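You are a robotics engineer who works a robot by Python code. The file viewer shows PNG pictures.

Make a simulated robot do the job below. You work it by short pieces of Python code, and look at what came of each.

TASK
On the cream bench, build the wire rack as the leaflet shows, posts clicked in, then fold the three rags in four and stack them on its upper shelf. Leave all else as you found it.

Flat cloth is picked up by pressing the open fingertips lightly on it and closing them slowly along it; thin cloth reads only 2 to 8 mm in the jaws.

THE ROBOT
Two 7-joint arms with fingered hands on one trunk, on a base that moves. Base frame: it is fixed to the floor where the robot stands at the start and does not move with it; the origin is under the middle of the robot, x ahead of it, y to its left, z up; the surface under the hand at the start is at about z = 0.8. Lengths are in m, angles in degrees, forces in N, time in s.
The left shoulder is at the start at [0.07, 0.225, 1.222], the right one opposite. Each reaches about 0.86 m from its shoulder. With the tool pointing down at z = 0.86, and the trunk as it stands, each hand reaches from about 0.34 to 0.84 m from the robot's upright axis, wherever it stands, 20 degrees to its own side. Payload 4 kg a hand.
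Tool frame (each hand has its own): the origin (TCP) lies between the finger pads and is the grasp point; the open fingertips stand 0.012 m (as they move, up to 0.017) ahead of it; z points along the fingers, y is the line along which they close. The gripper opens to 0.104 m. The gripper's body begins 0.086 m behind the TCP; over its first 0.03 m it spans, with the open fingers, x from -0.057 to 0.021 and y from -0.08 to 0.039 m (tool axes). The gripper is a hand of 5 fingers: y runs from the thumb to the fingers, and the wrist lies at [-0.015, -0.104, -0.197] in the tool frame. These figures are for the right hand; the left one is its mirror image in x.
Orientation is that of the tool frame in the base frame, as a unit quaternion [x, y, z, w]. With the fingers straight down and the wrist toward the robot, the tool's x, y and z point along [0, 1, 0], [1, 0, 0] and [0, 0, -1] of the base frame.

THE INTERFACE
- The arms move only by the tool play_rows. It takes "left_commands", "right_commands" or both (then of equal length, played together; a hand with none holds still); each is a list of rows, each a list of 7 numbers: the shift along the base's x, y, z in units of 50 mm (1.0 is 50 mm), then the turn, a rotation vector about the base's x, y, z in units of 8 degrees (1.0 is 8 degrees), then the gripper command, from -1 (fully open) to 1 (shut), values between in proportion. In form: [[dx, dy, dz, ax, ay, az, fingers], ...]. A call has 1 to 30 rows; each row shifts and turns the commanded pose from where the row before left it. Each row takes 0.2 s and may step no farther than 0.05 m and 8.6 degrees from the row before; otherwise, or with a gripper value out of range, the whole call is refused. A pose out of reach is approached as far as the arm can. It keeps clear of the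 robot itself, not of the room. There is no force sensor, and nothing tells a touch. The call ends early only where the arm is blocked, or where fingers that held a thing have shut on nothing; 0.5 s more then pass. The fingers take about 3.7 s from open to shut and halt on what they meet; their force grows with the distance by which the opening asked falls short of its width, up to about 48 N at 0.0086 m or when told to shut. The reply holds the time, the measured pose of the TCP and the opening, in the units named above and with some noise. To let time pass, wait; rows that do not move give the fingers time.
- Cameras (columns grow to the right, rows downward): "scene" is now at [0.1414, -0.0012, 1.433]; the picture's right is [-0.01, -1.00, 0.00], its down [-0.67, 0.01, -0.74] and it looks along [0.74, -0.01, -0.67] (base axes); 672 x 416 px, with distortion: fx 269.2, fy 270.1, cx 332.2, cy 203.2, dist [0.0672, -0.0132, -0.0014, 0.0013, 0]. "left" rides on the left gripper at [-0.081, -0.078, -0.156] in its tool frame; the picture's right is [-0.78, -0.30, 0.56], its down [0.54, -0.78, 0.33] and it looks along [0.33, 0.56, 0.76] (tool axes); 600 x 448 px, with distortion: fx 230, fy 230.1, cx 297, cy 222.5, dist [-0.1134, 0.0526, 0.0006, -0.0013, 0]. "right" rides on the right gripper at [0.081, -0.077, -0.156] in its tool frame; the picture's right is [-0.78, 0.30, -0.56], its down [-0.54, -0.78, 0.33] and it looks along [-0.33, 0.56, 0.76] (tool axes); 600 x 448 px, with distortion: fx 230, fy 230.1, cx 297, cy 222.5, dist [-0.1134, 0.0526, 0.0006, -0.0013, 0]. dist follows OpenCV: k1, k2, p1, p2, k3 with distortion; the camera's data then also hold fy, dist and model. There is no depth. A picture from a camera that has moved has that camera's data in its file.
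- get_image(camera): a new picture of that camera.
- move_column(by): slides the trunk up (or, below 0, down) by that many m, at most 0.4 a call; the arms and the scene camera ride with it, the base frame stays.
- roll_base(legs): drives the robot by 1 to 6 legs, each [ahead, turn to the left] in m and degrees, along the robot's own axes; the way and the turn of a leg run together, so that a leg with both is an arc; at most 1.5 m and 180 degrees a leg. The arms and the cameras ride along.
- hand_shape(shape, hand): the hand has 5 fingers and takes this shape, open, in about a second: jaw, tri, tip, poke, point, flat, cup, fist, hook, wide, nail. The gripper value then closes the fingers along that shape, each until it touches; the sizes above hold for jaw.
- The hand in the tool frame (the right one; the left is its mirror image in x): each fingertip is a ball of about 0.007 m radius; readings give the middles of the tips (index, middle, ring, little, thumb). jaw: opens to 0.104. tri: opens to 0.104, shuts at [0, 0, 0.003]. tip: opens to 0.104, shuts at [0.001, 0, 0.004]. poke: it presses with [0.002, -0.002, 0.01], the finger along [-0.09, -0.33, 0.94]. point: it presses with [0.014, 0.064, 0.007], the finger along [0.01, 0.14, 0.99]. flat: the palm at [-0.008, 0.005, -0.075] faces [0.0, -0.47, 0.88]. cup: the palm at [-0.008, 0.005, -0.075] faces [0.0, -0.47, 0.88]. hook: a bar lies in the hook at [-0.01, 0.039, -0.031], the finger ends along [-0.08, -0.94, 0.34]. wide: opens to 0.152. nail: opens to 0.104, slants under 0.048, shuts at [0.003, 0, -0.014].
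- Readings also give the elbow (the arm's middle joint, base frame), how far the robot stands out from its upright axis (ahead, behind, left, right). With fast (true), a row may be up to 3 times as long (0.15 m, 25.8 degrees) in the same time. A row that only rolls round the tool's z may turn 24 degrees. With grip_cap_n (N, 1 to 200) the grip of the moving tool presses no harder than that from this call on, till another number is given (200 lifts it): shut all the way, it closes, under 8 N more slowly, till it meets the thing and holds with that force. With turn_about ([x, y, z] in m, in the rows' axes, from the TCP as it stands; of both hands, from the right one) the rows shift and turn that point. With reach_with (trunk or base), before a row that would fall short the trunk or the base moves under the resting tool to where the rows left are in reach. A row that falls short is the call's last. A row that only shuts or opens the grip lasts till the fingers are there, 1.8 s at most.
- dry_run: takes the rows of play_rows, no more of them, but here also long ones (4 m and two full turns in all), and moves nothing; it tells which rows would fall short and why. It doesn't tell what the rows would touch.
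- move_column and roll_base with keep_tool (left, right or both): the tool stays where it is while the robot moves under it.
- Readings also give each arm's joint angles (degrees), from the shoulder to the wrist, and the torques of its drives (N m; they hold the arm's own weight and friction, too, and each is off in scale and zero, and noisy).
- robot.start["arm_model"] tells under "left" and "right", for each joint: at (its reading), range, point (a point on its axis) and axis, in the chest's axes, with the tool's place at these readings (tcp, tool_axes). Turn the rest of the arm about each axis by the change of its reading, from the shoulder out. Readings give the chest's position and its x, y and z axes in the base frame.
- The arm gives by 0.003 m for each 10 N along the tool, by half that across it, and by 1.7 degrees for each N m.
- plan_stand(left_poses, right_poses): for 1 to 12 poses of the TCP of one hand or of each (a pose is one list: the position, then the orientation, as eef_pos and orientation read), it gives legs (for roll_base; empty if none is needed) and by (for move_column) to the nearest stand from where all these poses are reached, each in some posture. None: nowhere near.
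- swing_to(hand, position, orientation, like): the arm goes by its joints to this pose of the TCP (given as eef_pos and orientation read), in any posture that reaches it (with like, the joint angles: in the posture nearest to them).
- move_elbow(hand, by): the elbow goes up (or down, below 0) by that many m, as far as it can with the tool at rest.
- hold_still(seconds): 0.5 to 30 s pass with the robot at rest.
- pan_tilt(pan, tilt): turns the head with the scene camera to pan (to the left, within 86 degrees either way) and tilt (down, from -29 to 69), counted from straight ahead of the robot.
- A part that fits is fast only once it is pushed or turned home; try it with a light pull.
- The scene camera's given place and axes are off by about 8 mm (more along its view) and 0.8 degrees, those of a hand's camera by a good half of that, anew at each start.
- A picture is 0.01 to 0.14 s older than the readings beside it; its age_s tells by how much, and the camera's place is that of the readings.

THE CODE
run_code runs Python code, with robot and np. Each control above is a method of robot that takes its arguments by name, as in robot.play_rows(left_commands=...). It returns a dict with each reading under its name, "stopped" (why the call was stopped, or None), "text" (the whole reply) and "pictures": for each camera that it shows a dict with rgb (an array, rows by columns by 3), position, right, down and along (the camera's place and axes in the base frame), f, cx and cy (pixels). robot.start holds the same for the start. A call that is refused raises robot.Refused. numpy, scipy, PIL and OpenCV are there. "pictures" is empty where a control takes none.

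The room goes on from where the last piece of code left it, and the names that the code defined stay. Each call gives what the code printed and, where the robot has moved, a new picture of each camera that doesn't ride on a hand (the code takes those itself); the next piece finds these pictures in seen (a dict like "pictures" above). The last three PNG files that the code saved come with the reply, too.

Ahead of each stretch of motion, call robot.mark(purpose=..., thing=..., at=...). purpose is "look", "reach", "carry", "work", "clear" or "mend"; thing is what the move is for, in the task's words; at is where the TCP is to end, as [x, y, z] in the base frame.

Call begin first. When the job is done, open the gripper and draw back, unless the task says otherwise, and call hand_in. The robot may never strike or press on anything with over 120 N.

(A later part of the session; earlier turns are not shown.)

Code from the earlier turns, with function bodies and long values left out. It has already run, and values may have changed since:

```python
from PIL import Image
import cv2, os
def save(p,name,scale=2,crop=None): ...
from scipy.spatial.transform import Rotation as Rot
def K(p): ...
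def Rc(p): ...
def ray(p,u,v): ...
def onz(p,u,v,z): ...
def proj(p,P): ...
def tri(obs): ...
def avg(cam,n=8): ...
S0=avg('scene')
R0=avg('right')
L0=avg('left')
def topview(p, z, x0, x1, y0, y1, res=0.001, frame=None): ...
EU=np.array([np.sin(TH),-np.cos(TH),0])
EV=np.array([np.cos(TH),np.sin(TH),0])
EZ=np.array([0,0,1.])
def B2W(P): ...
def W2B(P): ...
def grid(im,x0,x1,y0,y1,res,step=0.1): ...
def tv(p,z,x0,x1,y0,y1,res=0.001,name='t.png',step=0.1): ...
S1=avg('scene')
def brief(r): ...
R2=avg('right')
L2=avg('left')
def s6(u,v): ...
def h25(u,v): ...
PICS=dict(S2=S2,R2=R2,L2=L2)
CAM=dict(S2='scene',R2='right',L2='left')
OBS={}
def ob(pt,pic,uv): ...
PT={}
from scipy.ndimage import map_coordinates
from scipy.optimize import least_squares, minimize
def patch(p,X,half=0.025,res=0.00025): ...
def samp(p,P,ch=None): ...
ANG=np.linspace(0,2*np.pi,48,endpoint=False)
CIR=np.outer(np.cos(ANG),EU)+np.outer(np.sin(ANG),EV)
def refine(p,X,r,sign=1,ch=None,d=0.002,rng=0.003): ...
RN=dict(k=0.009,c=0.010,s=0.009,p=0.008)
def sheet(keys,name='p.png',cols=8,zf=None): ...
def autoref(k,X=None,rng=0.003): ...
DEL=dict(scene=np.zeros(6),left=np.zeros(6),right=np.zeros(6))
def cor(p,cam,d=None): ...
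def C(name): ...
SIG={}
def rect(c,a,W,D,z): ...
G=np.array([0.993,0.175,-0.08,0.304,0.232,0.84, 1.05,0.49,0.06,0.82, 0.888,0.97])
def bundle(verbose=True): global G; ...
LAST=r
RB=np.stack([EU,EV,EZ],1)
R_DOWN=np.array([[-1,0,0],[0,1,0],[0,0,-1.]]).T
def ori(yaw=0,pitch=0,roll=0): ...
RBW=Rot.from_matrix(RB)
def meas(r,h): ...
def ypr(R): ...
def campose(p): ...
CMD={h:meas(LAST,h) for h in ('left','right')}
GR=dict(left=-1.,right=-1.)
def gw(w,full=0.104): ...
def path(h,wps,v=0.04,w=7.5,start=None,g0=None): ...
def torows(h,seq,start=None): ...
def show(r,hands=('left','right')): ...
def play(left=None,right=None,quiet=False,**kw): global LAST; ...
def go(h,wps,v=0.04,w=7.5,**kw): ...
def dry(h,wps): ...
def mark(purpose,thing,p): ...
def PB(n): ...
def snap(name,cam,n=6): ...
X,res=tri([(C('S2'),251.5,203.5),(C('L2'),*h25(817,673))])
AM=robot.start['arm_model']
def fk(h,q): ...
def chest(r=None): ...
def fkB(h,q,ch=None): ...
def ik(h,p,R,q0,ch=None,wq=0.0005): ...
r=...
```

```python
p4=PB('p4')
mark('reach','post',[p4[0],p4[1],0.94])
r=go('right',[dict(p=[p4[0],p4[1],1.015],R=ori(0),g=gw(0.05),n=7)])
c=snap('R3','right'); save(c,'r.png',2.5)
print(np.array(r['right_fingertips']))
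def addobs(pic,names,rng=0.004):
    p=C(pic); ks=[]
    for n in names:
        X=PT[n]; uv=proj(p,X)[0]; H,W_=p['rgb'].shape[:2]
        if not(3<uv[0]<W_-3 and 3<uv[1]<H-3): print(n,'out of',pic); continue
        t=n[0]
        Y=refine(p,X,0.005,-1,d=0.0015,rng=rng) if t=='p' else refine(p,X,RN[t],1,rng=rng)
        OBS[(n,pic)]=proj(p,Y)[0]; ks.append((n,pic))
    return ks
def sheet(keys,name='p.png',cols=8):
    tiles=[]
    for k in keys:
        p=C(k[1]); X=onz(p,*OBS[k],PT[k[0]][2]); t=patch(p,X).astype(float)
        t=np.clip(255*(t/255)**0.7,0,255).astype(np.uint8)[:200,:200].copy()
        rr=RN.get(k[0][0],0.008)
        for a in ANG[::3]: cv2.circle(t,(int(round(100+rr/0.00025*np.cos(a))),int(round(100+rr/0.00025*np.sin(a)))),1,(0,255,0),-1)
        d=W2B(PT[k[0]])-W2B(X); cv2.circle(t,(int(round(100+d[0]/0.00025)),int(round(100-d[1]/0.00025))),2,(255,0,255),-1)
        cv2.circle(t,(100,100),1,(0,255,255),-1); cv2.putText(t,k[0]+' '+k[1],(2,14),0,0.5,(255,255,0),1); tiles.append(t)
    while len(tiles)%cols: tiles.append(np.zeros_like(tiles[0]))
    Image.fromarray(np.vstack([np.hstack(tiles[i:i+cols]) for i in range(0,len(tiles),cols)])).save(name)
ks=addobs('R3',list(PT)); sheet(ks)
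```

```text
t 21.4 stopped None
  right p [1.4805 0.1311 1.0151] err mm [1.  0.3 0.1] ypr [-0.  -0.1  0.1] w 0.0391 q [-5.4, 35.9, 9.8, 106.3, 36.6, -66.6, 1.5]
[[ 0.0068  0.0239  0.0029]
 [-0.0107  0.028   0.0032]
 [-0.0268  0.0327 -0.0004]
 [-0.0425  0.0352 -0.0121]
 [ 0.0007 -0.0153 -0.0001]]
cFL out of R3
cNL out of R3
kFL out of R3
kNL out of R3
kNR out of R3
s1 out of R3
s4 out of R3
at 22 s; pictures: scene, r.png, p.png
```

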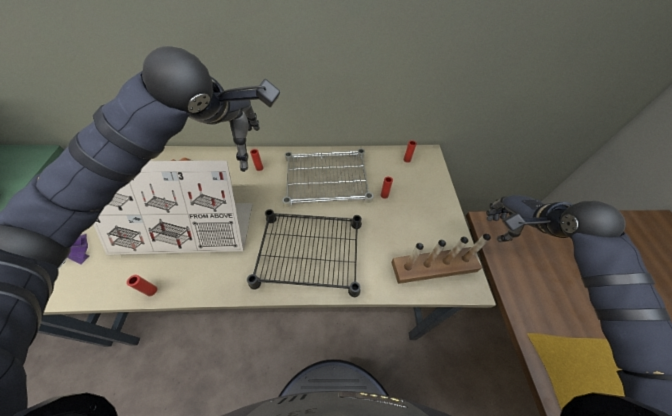

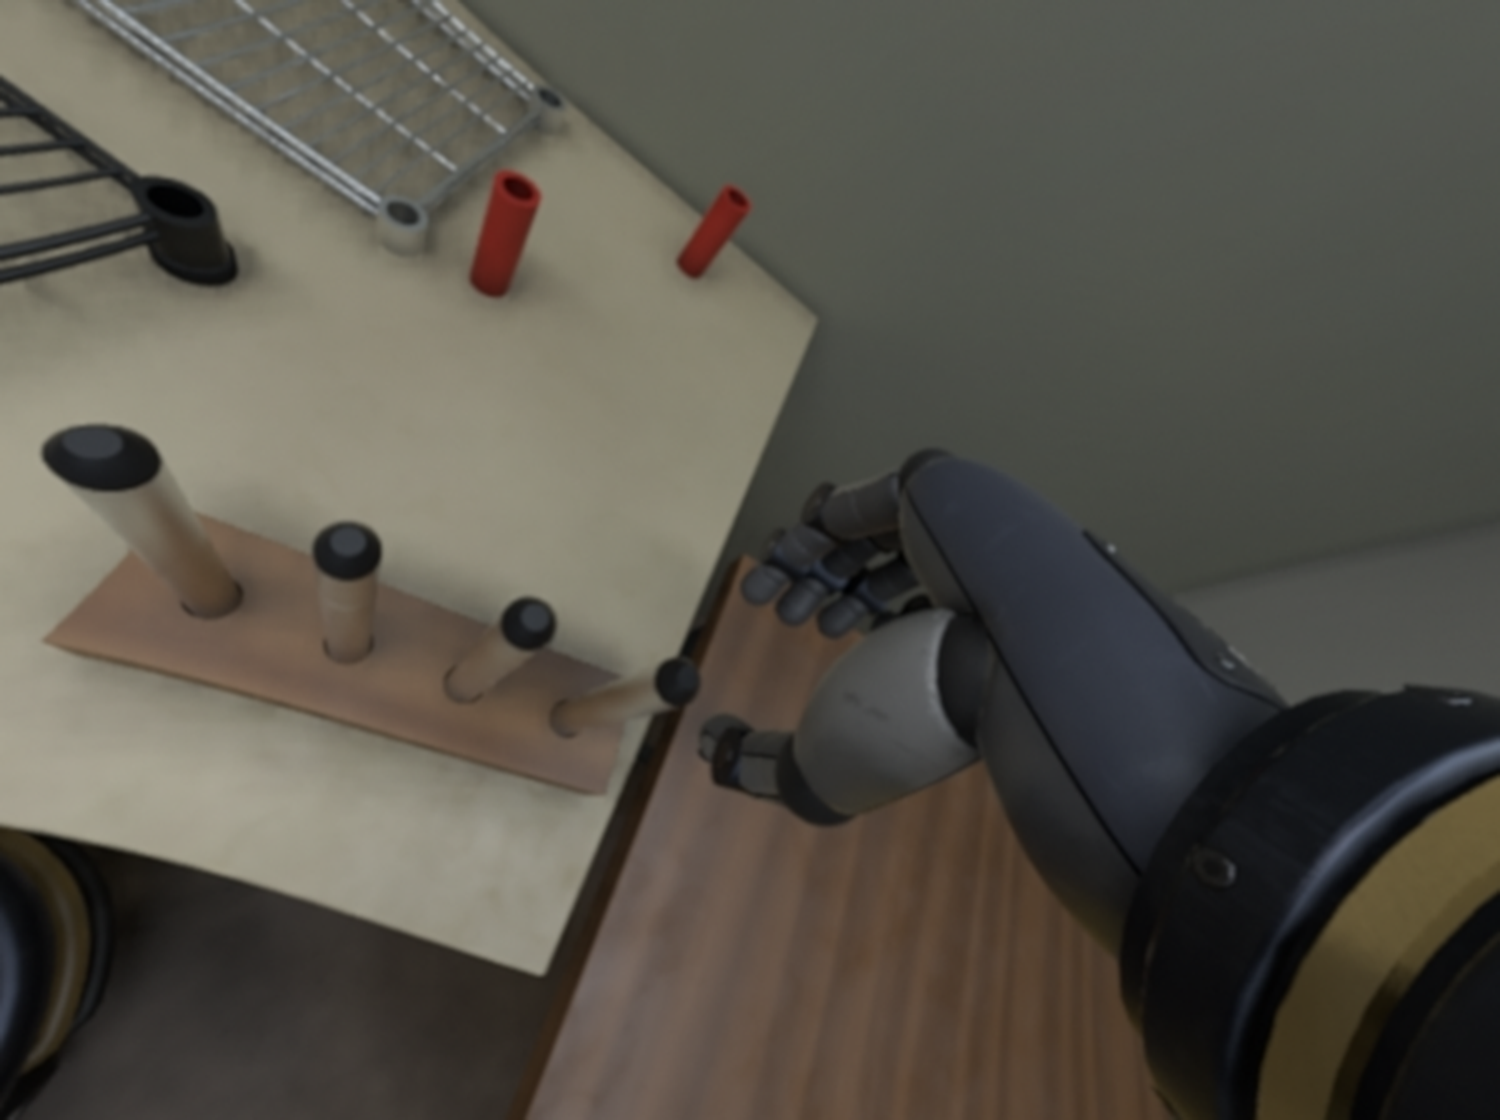

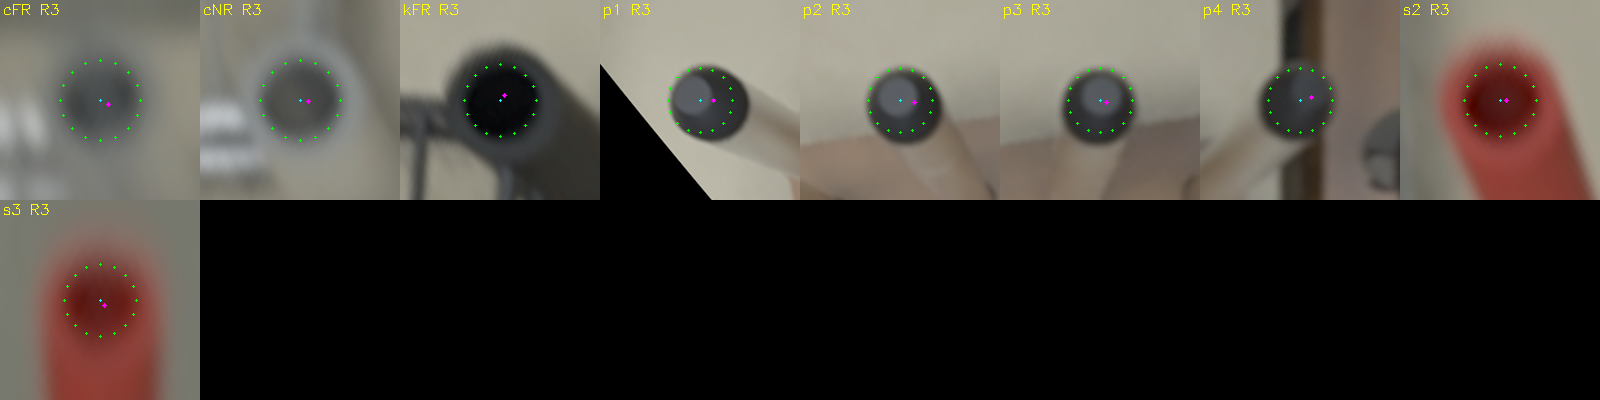

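```python
PD={}
def C(name):
    p=cor(PICS[name],CAM[name])
    return cor(p,None,PD[name]) if name in PD else p
def refp(p,X,rng=0.005):
    im=p['rgb'].astype(float).mean(2)
    def sm(P):
        uv=proj(p,P); return map_coordinates(im,[uv[:,1],uv[:,0]],order=1,mode='nearest')
    def f(a):
        c=X+a[0]*EU+a[1]*EV; i=sm(c+0.0035*CIR); o=sm(c+0.0055*CIR); e=np.clip(i-o,-60,25)
        return -np.mean(e)+0.5*np.std(i)+0.3*max(0,np.mean(i)-90)
    g=np.arange(-rng,rng+1e-9,0.0005); a=min(([i,j] for i in g for j in g),key=f)
    a=minimize(f,a,method='Nelder-Mead',options=dict(xatol=2e-5,fatol=1e-4,initial_simplex=np.array(a)+np.array([[0,0],[3e-4,0],[0,3e-4]]))).x
    return X+a[0]*EU+a[1]*EV
def addobs(pic,names,rng=0.004):
    p=C(pic); ks=[]
    for n in names:
        X=PT[n]; uv=proj(p,X)[0]; H,W_=p['rgb'].shape[:2]
        if not(3<uv[0]<W_-3 and 3<uv[1]<H-3) or (X-p['position'])@p['along']<0.02: continue
        t=n[0]
        Y=refp(p,X,rng+0.002) if t in 'pq' else refine(p,X,RN[t],1,rng=rng)
        OBS[(n,pic)]=proj(p,Y)[0]; ks.append((n,pic))
    return ks
def bundle(verbose=True,only=None):
    global G
    free=sorted(set(k[0] for k in OBS if k[0][0] not in 'kc')); pics=sorted(set(k[1] for k in OBS)); nf=30+3*len(free)
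    byp={n:[k for k in OBS if k[1]==n] for n in pics}
    def unpack(x):
        d=dict(scene=x[:6],left=x[6:12],right=x[12:18]); g=x[18:30]; P={}
        for n,X in rect(g[:2],g[2],g[3],g[4],g[5]).items(): P['k'+n]=X
        for n,X in rect(g[6:8],g[8],g[3],g[4],g[9]).items(): P['c'+n]=X
        for i,n in enumerate(free): P[n]=x[30+3*i:33+3*i]
        return d,g,P,{n:x[nf+6*i:nf+6*i+6] for i,n in enumerate(pics)}
    def res(x):
        d,g,P,pd=unpack(x); out=[]
        for n in pics:
            pc=cor(cor(PICS[n],CAM[n],d[CAM[n]]),None,pd[n]); ks=byp[n]
            out.append(((proj(pc,[P[k[0]] for k in ks])-[OBS[k] for k in ks])/np.array([[SIG.get(k,0.25)] for k in ks])).ravel())
            out.append(pd[n]/[.0005,.0005,.0005,.0012,.0012,.0012])
        out.append(d['scene']/[.005,.005,.008,.008,.008,.008])
        for c in ['left','right']: out.append(d[c]/[.003,.003,.004,.006,.006,.006])
        for n in free:
            if n[0]=='s': out.append([(P[n][2]-g[10])/0.0002])
            if n[0]=='p': out.append([(P[n][2]-g[11])/0.0003])
        for f in EXTRA: out.append(np.atleast_1d(f(d,g,P)))
        return np.concatenate(out)
    for n in free:
        if n not in PT: PT[n]=tri([(C(k[1]),*OBS[k]) for k in OBS if k[0]==n])[0]
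    x0=np.concatenate([DEL['scene'],DEL['left'],DEL['right'],G]+[PT[n] for n in free]+[PD.get(n,np.zeros(6)) for n in pics])
    s=least_squares(res,x0,loss='soft_l1',f_scale=2.0,x_scale=0.001,max_nfev=15)
    d,G,P,pd=unpack(s.x); DEL.update(d); PT.update(P); PD.update(pd)
    cov=np.linalg.pinv(s.jac.T@s.jac); sd=np.sqrt(np.diag(cov))
    if verbose:
        for i,c in enumerate(['scene','left','right']): print(c,'mm',(d[c][:3]*1e3).round(1),'deg',np.degrees(d[c][3:]).round(2),'sd',(sd[6*i:6*i+3]*1e3).round(1),np.degrees(sd[6*i+3:6*i+6]).round(2))
        print('G',G,'\nsd',sd[18:30])
        for n in sorted(P): print(n,W2B(P[n]),{k[1]:tuple((proj(C(k[1]),P[n])[0]-OBS[k]).round(1).tolist()) for k in OBS if k[0]==n and (only is None or k[1] in only)})
EXTRA=[]
ks=addobs('R3',['p1','p2','p3','p4'])+addobs('R2',['p1','p2','p4'],0.001); bundle(); sheet(ks)
def overlay(p,pts,name,scale=6,crop=None,rad=None):
    im=Image.fromarray(p['rgb']); 
    x0,y0=(crop[:2] if crop else (0,0))
    if crop: im=im.crop(crop)
    im=np.array(im.resize((int(im.width*scale),int(im.height*scale)),Image.BICUBIC))
    P=B2W(np.array(pts)); uv=proj(p,P)
    for X,(u,v) in zip(P,uv):
        c=(int(round((u-x0+.5)*scale-.5)),int(round((v-y0+.5)*scale-.5))); cv2.circle(im,c,1,(0,255,0),-1)
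        if rad: cv2.circle(im,c,int(round(rad*p['f']/((X-p['position'])@p['along'])*scale)),(0,255,255),1)
    Image.fromarray(im).save(name)
t,R=meas(LAST,'right'); overlay(C('R3'),t+R.apply(LAST['right_fingertips']),'o.png',8,(240,190,380,330),0.007)
```

```text
scene mm [-0.8 -1.9 -1.9] deg [ 0.05 -0.07 -0.05] sd [2.9 2.6 3.3] [0.15 0.18 0.17]
left mm [ 1.1 -1.   1. ] deg [ 0.03  0.85 -0.04] sd [2.4 2.2 2.7] [0.15 0.18 0.16]
right mm [-1.   0.5 -1.9] deg [-0.09 -0.35  0.07] sd [2.2 2.3 2.8] [0.13 0.14 0.16]
G [ 0.9957  0.1701 -0.0882  0.3     0.2307  0.8444  1.0505  0.4879  0.0552
  0.8263  0.8915  0.9807] 
sd [0.0024 0.0026 0.0032 0.0015 0.0011 0.0036 0.0026 0.0033 0.0032 0.0038
 0.0035 0.003 ]
cFL [0.8944 0.5948 0.8263] {'S2': (0.0, -0.2), 'R2': (-0.1, 0.1), 'L2': (0.1, -0.0)}
cFR [1.194  0.6113 0.8263] {'S2': (-0.0, -0.2), 'R2': (0.1, 0.0), 'L2': (0.2, -0.0), 'R3': (-0.1, 0.1)}
cNL [0.9071 0.3644 0.8263] {'S2': (-0.0, -0.2), 'R2': (-0.1, 0.0), 'L2': (0.1, -0.0)}
cNR [1.2067 0.381  0.8263] {'S2': (-0.1, -0.2), 'R2': (0.1, -0.0), 'L2': (-0.1, 0.1), 'R3': (0.1, 0.1)}
kFL [0.8564 0.2982 0.8444] {'S2': (0.1, 0.4), 'L2': (0.3, 0.0)}
kFR [1.1553 0.2718 0.8444] {'S2': (0.0, 1.0), 'R2': (0.1, 0.2), 'L2': (-0.1, -0.2), 'R3': (0.1, -0.3)}
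kNL [0.8361 0.0685 0.8444] {'S2': (0.0, 0.0), 'L2': (-0.2, 0.1)}
kNR [1.1349 0.042  0.8444] {'S2': (-0.3, -0.0), 'R2': (-0.0, -0.0)}
p1 [1.2976 0.1029 0.9807] {'S2': (0.1, -0.5), 'R2': (0.0, 0.0), 'R3': (-0.0, 0.0)}
p2 [1.3568 0.1117 0.9808] {'S2': (0.4, -0.6), 'R2': (-0.2, -0.1), 'R3': (0.0, 0.1)}
p3 [1.4162 0.1205 0.9807] {'S2': (0.3, -0.4), 'R3': (-0.0, 0.0)}
p4 [1.4752 0.1285 0.9807] {'S2': (0.1, 0.1), 'R2': (-0.3, 0.3), 'R3': (0.0, -0.0)}
s1 [0.7782 0.5426 0.8915] {'S2': (0.1, -0.0), 'L2': (-0.4, 0.4)}
s2 [1.2692 0.4001 0.8915] {'S2': (-0.2, 0.3), 'R2': (0.1, -0.0), 'L2': (-0.0, -0.0), 'R3': (0.0, 0.0)}
s3 [1.384  0.5826 0.8915] {'S2': (-0.0, 0.1), 'R2': (0.2, -0.1), 'L2': (0.0, -0.0), 'R3': (-0.1, -0.0)}
s4 [0.5374 0.0541 0.8915] {'L2': (0.0, 0.0), 'S2': (0.0, -0.0)}
at 22 s; pictures: p.png, o.png
```

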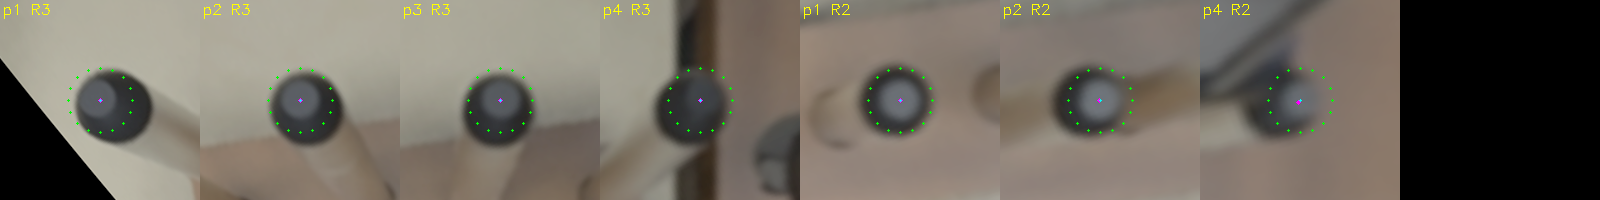

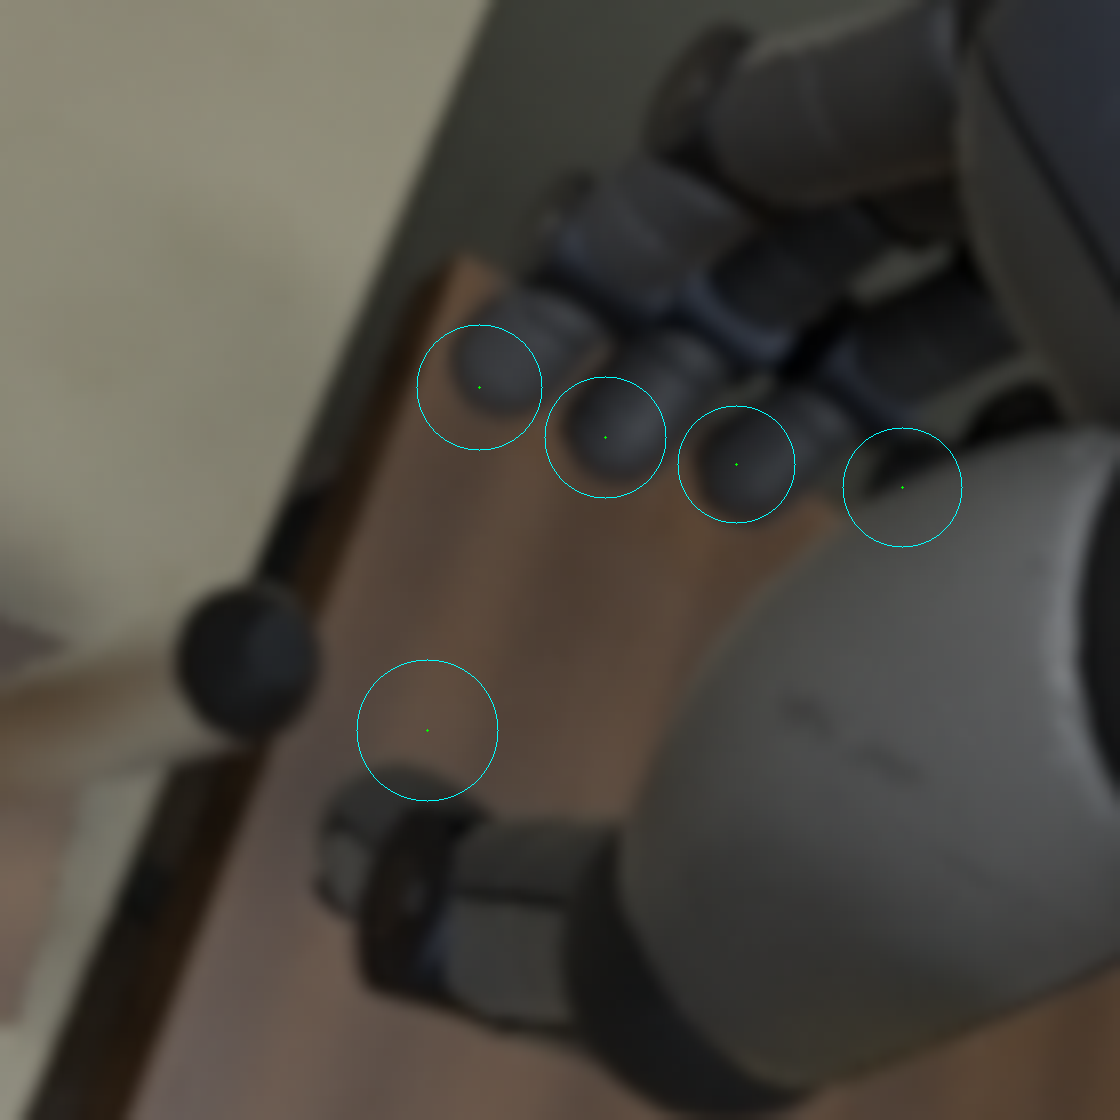

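```python
r=go('right',[dict(p=[1.473,0.1283,0.99],n=2),dict(p=[1.473,0.1283,0.948],n=3)])
c=snap('R4','right'); save(c,'r.png',2.5)
print(np.array(r['right_fingertips']))
ks=addobs('R4',['p2','p3','kFR','cNR','cFR','s2','s3']); sheet(ks)
t,R=meas(LAST,'right'); overlay(C('R4'),list(t+R.apply(LAST['right_fingertips']))+[PB('p4')-[0,0,z] for z in (0,0.033,0.06,0.09,0.12,0.15)],'o.png',8,(230,190,380,330),0.007)
```

```text
t 22.9 stopped None
  right p [1.473  0.1286 0.9477] err mm [ 0.   0.3 -0.3] ypr [-0.  -0.2  0.2] w 0.0498 q [-6.7, 31.8, 6.1, 98.3, 33.4, -56.8, -1.6]
[[ 0.0063  0.0314  0.0041]
 [-0.0108  0.0314  0.0044]
 [-0.0268  0.0327 -0.0004]
 [-0.0425  0.0352 -0.0121]
 [ 0.0002 -0.0328  0.0031]]
at 23 s; pictures: scene, r.png, p.png, o.png
```

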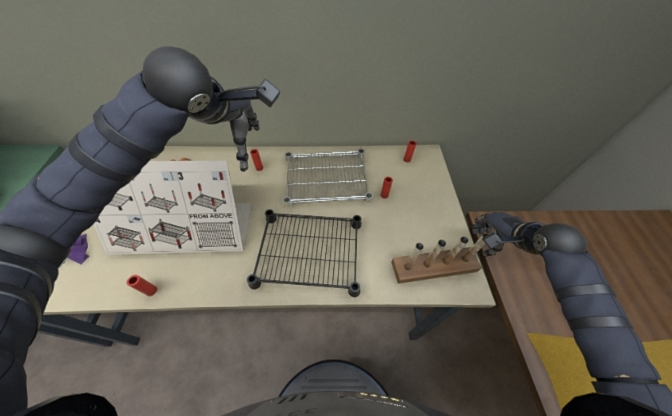

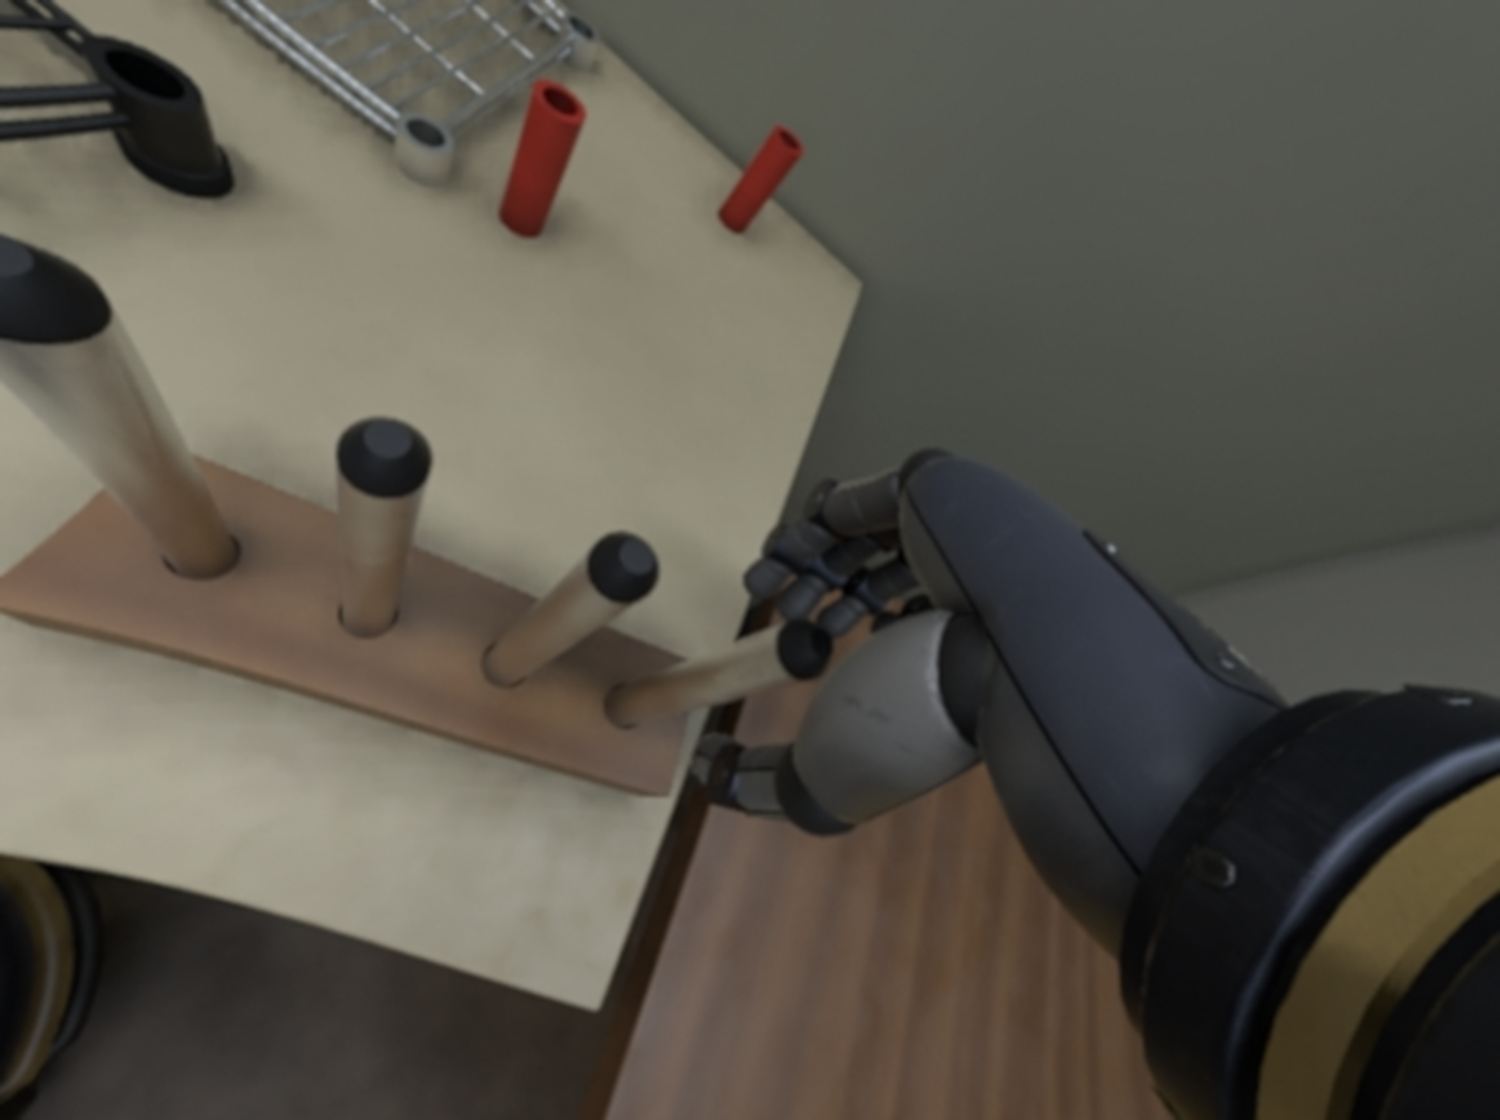

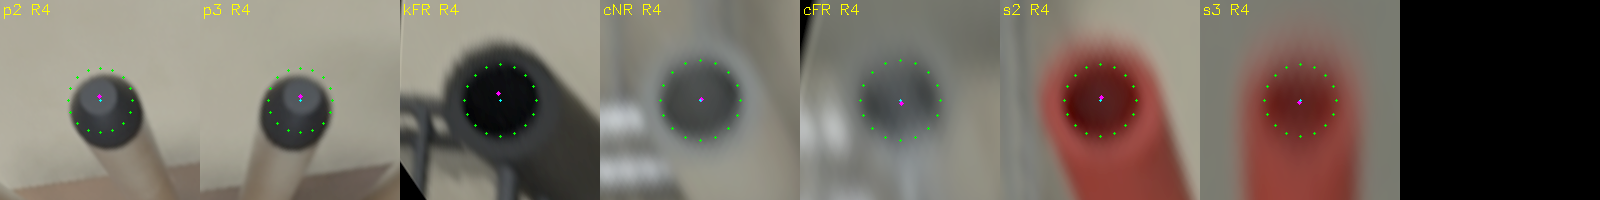

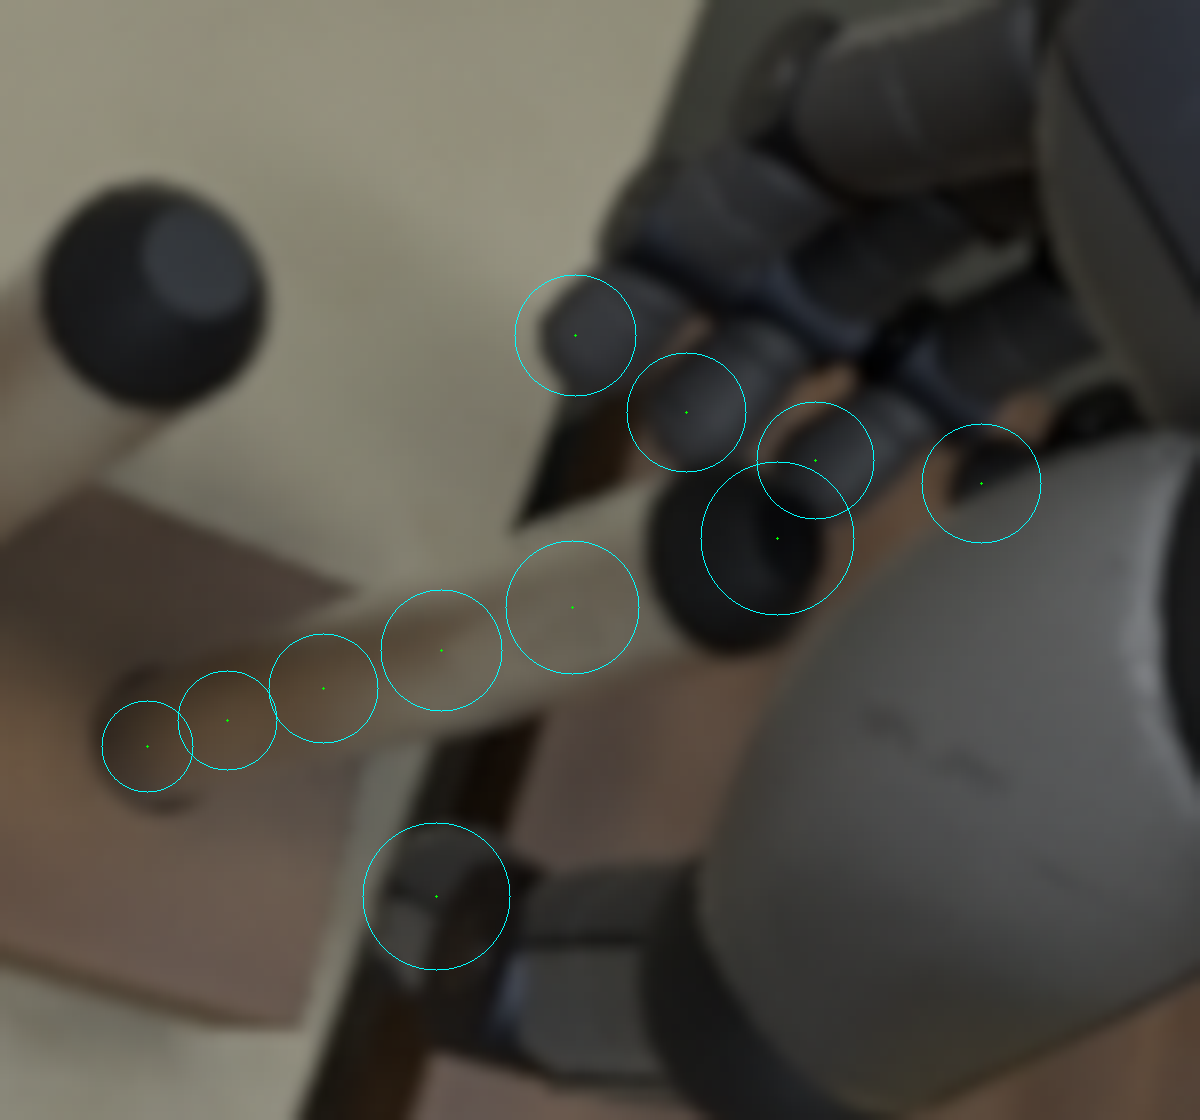

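```python
r=go('right',[dict(g=gw(0.026),n=1),dict(g=1,n=1),dict(n=2)])
c=snap('R5','right'); print(np.array(r['right_fingertips']), r['right_joint torques'])
t,R=meas(LAST,'right'); overlay(C('R5'),list(t+R.apply(LAST['right_fingertips']))+[PB('p4')-[0,0,z] for z in (0,0.033,0.06,0.09,0.12,0.15)],'o.png',8,(230,190,380,330),0.007)
```

```text
STOPPED time: 25.2
t 25.2 stopped stopped in row 4 (right hand): the held thing left the tool; the commanded pose is now the measured one
  right p [1.4735 0.1283 0.948 ] err mm [0. 0. 0.] ypr [-0.  -0.1  0.1] w 0.0034 q [-6.7, 31.8, 6.2, 98.4, 33.3, -56.9, -1.6]
[[ 0.0059  0.01    0.0029]
 [-0.0109  0.0074  0.0026]
 [-0.0262  0.0037 -0.0011]
 [-0.0428  0.0078 -0.0125]
 [-0.0012  0.0023 -0.0004]] [10.21, 7.69, 5.13, 7.87, 0.03, 1.13, -0.01]
at 26 s; pictures: scene, o.png
```

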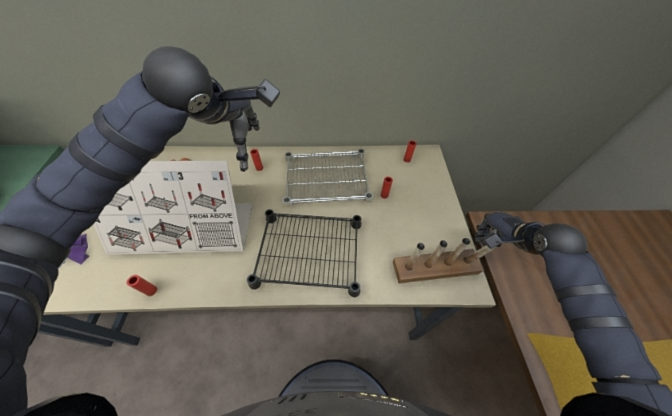

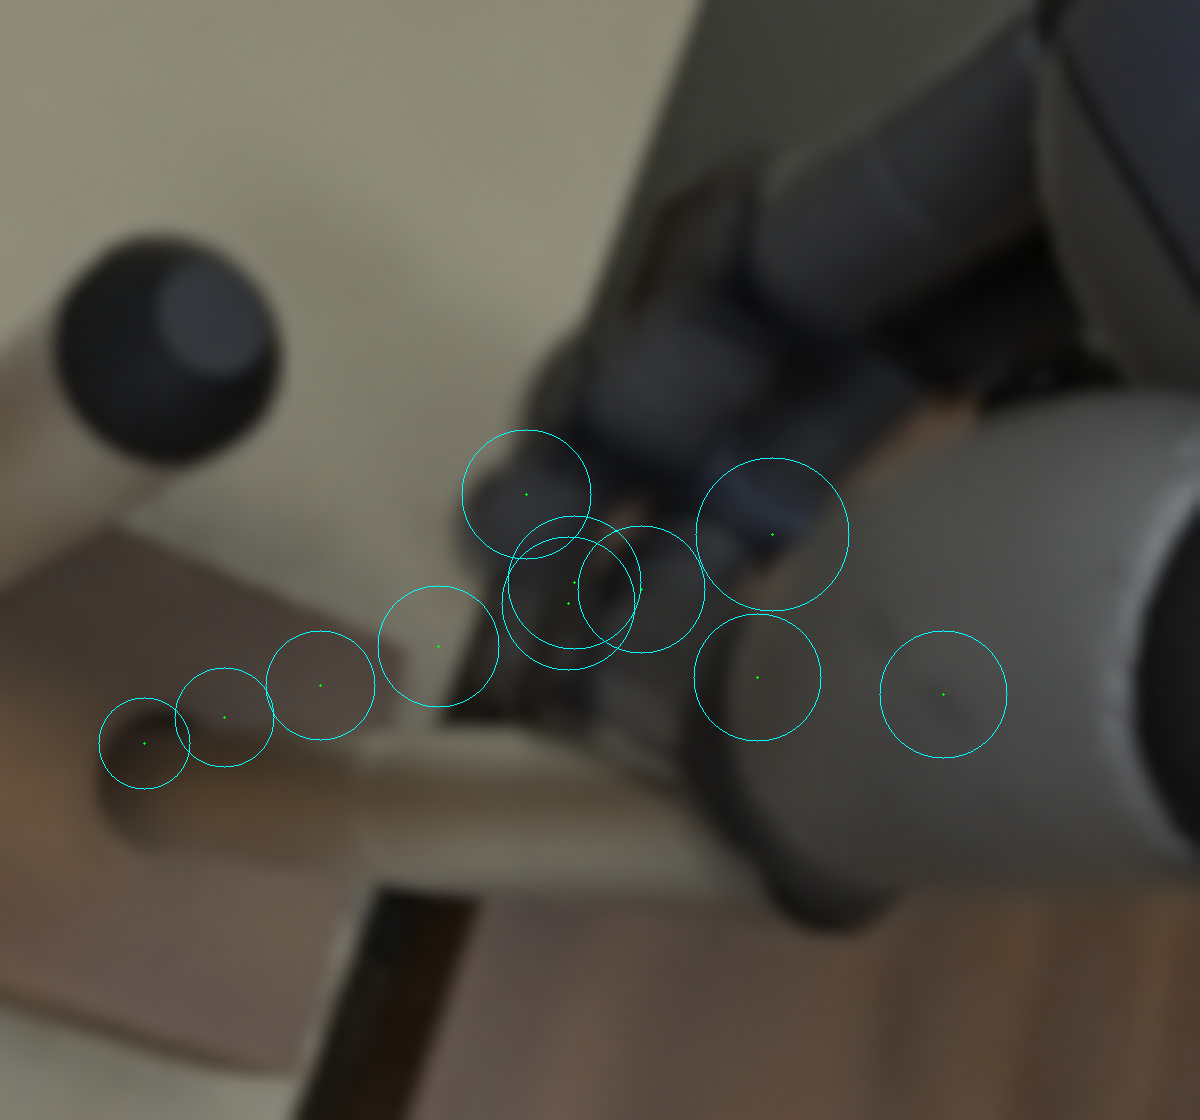

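```python
save(C('R5'),'r.png',2.5); c=snap('S5','scene'); save(c,'s.png',9,(380,195,530,300)); print(LAST['text'])
```

```text
time: 25.2
left_eef_pos: [0.9662, -0.4962, 1.224]
left_orientation: [0.456, 0.89, 0.0, 0.0]
left_gripper_width: 0.1037
left_shape: jaw
left_fingertips: [[-0.0061, 0.0577, 0.0029], [0.0114, 0.0588, 0.0041], [0.0284, 0.0593, -0.0001], [0.0433, 0.0569, -0.0192], [0.0006, -0.059, 0.0018]]
left_joint angles: [53.1, 37.8, -43.2, 114.7, 38.7, -97.8, 49.1]
left_joint torques: [13.03, 2.39, 10.0, 1.27, -0.58, 0.26, -0.14]
left_elbow: [0.616, -0.452, 1.272]
right_eef_pos: [1.2367, -1.0106, 0.948]
right_orientation: [0.452, 0.892, 0.0, -0.001]
right_gripper_width: 0.0034
right_shape: jaw
right_fingertips: [[0.0059, 0.01, 0.0029], [-0.0109, 0.0074, 0.0026], [-0.0262, 0.0037, -0.0011], [-0.0428, 0.0078, -0.0125], [-0.0012, 0.0023, -0.0004]]
right_joint angles: [-6.7, 31.8, 6.2, 98.4, 33.3, -56.9, -1.6]
right_joint torques: [10.21, 7.69, 5.13, 7.87, 0.03, 1.13, -0.01]
right_elbow: [0.901, -1.254, 1.142]
right joints allow a turn about the tool's z of: [220.0, -180.0]
trunk travel left (down, up): [-0.917, 0.023]
robot x, y, heading: [0.6224, -0.9597, 35.7]
stands out: [0.63, 0.27, 0.49, 0.47]
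chest position: [0.6211, -0.962, 1.4221]
chest axes: [[0.8113, 0.5846, -0.0001], [-0.5846, 0.8113, 0.0002], [0.0002, -0.0001, 1.0]]
head pan, tilt: [0.0, 54.9]
stopped in row 4 (right hand): the held thing left the tool; the commanded pose is now the measured one
at 26 s; pictures: r.png, s.png
```

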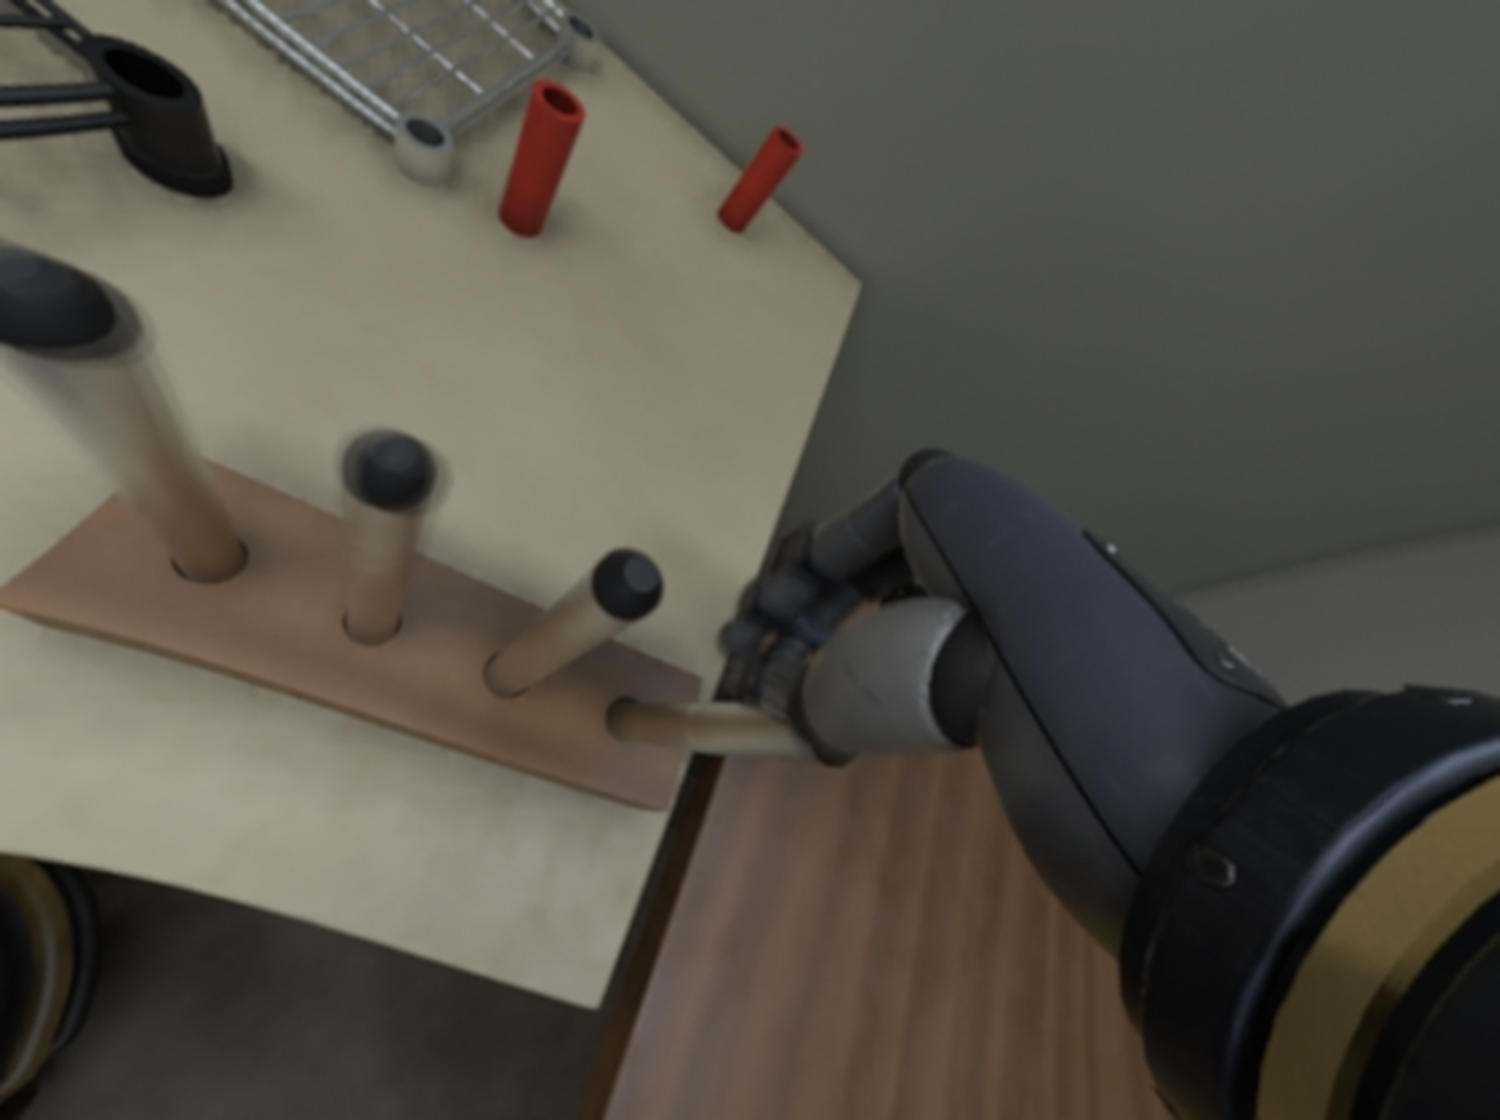

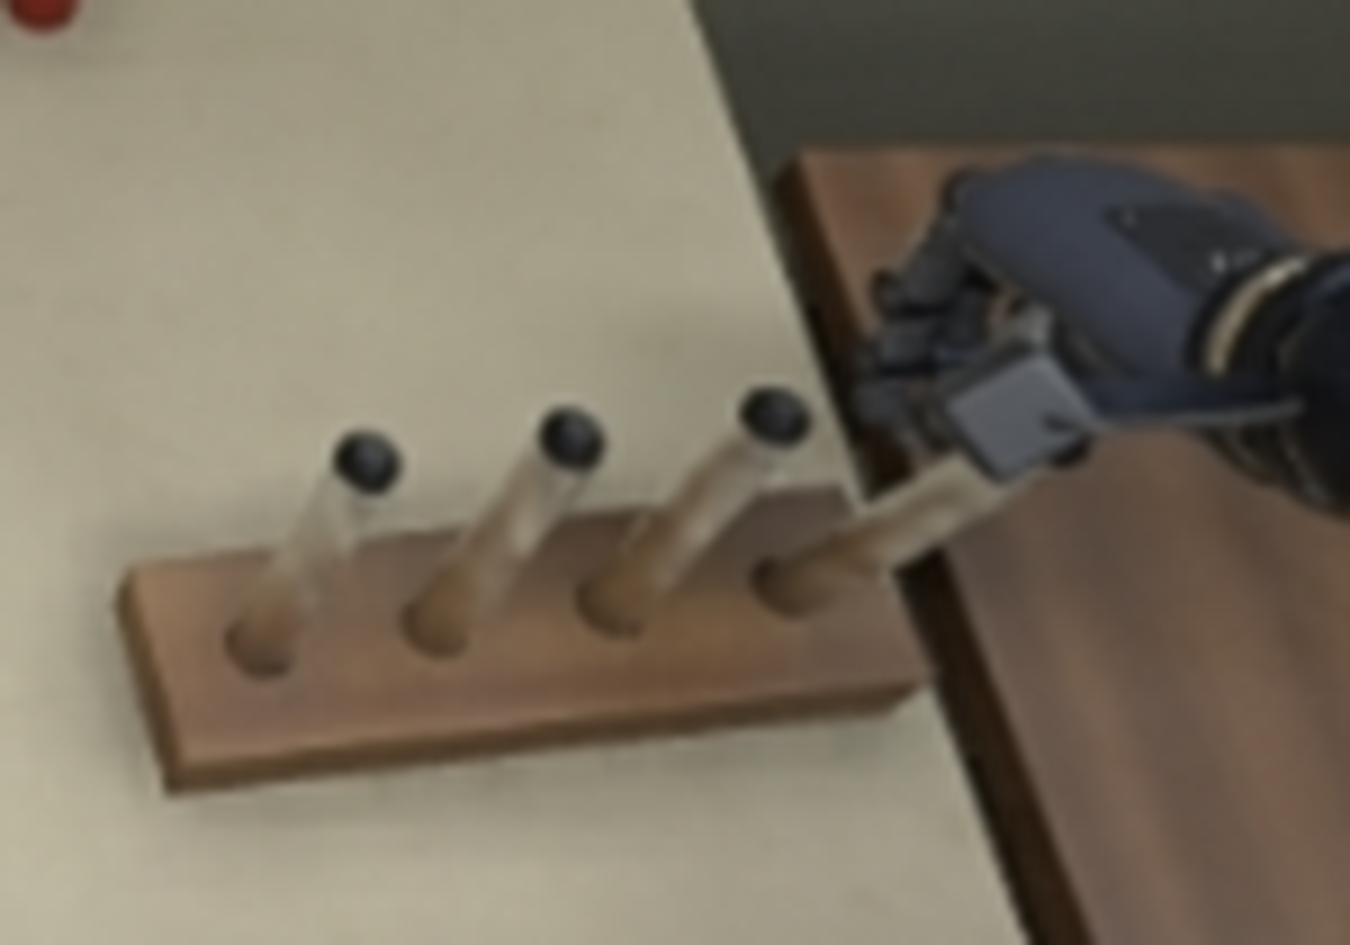

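```python
mark('mend','post',[1.476,0.124,1.01])
r=go('right',[dict(p=[1.470,0.130,0.995],n=3),dict(p=[1.476,0.124,1.012],R=ori(35),g=gw(0.06),gnow=True,n=5),dict(n=2)])
c=snap('R6','right'); save(c,'r.png',2.5); c=snap('S6','scene'); save(c,'s.png',9,(380,195,530,300))
```

```text
t 28.3 stopped None
  right p [1.4758 0.1242 1.0124] err mm [-0.2  0.2  0.4] ypr [35.1  0.  -0.1] w 0.0585 q [-2.5, 47.3, 4.1, 95.9, 69.4, -64.3, -38.2]
at 28 s; pictures: scene, r.png, s.png
```

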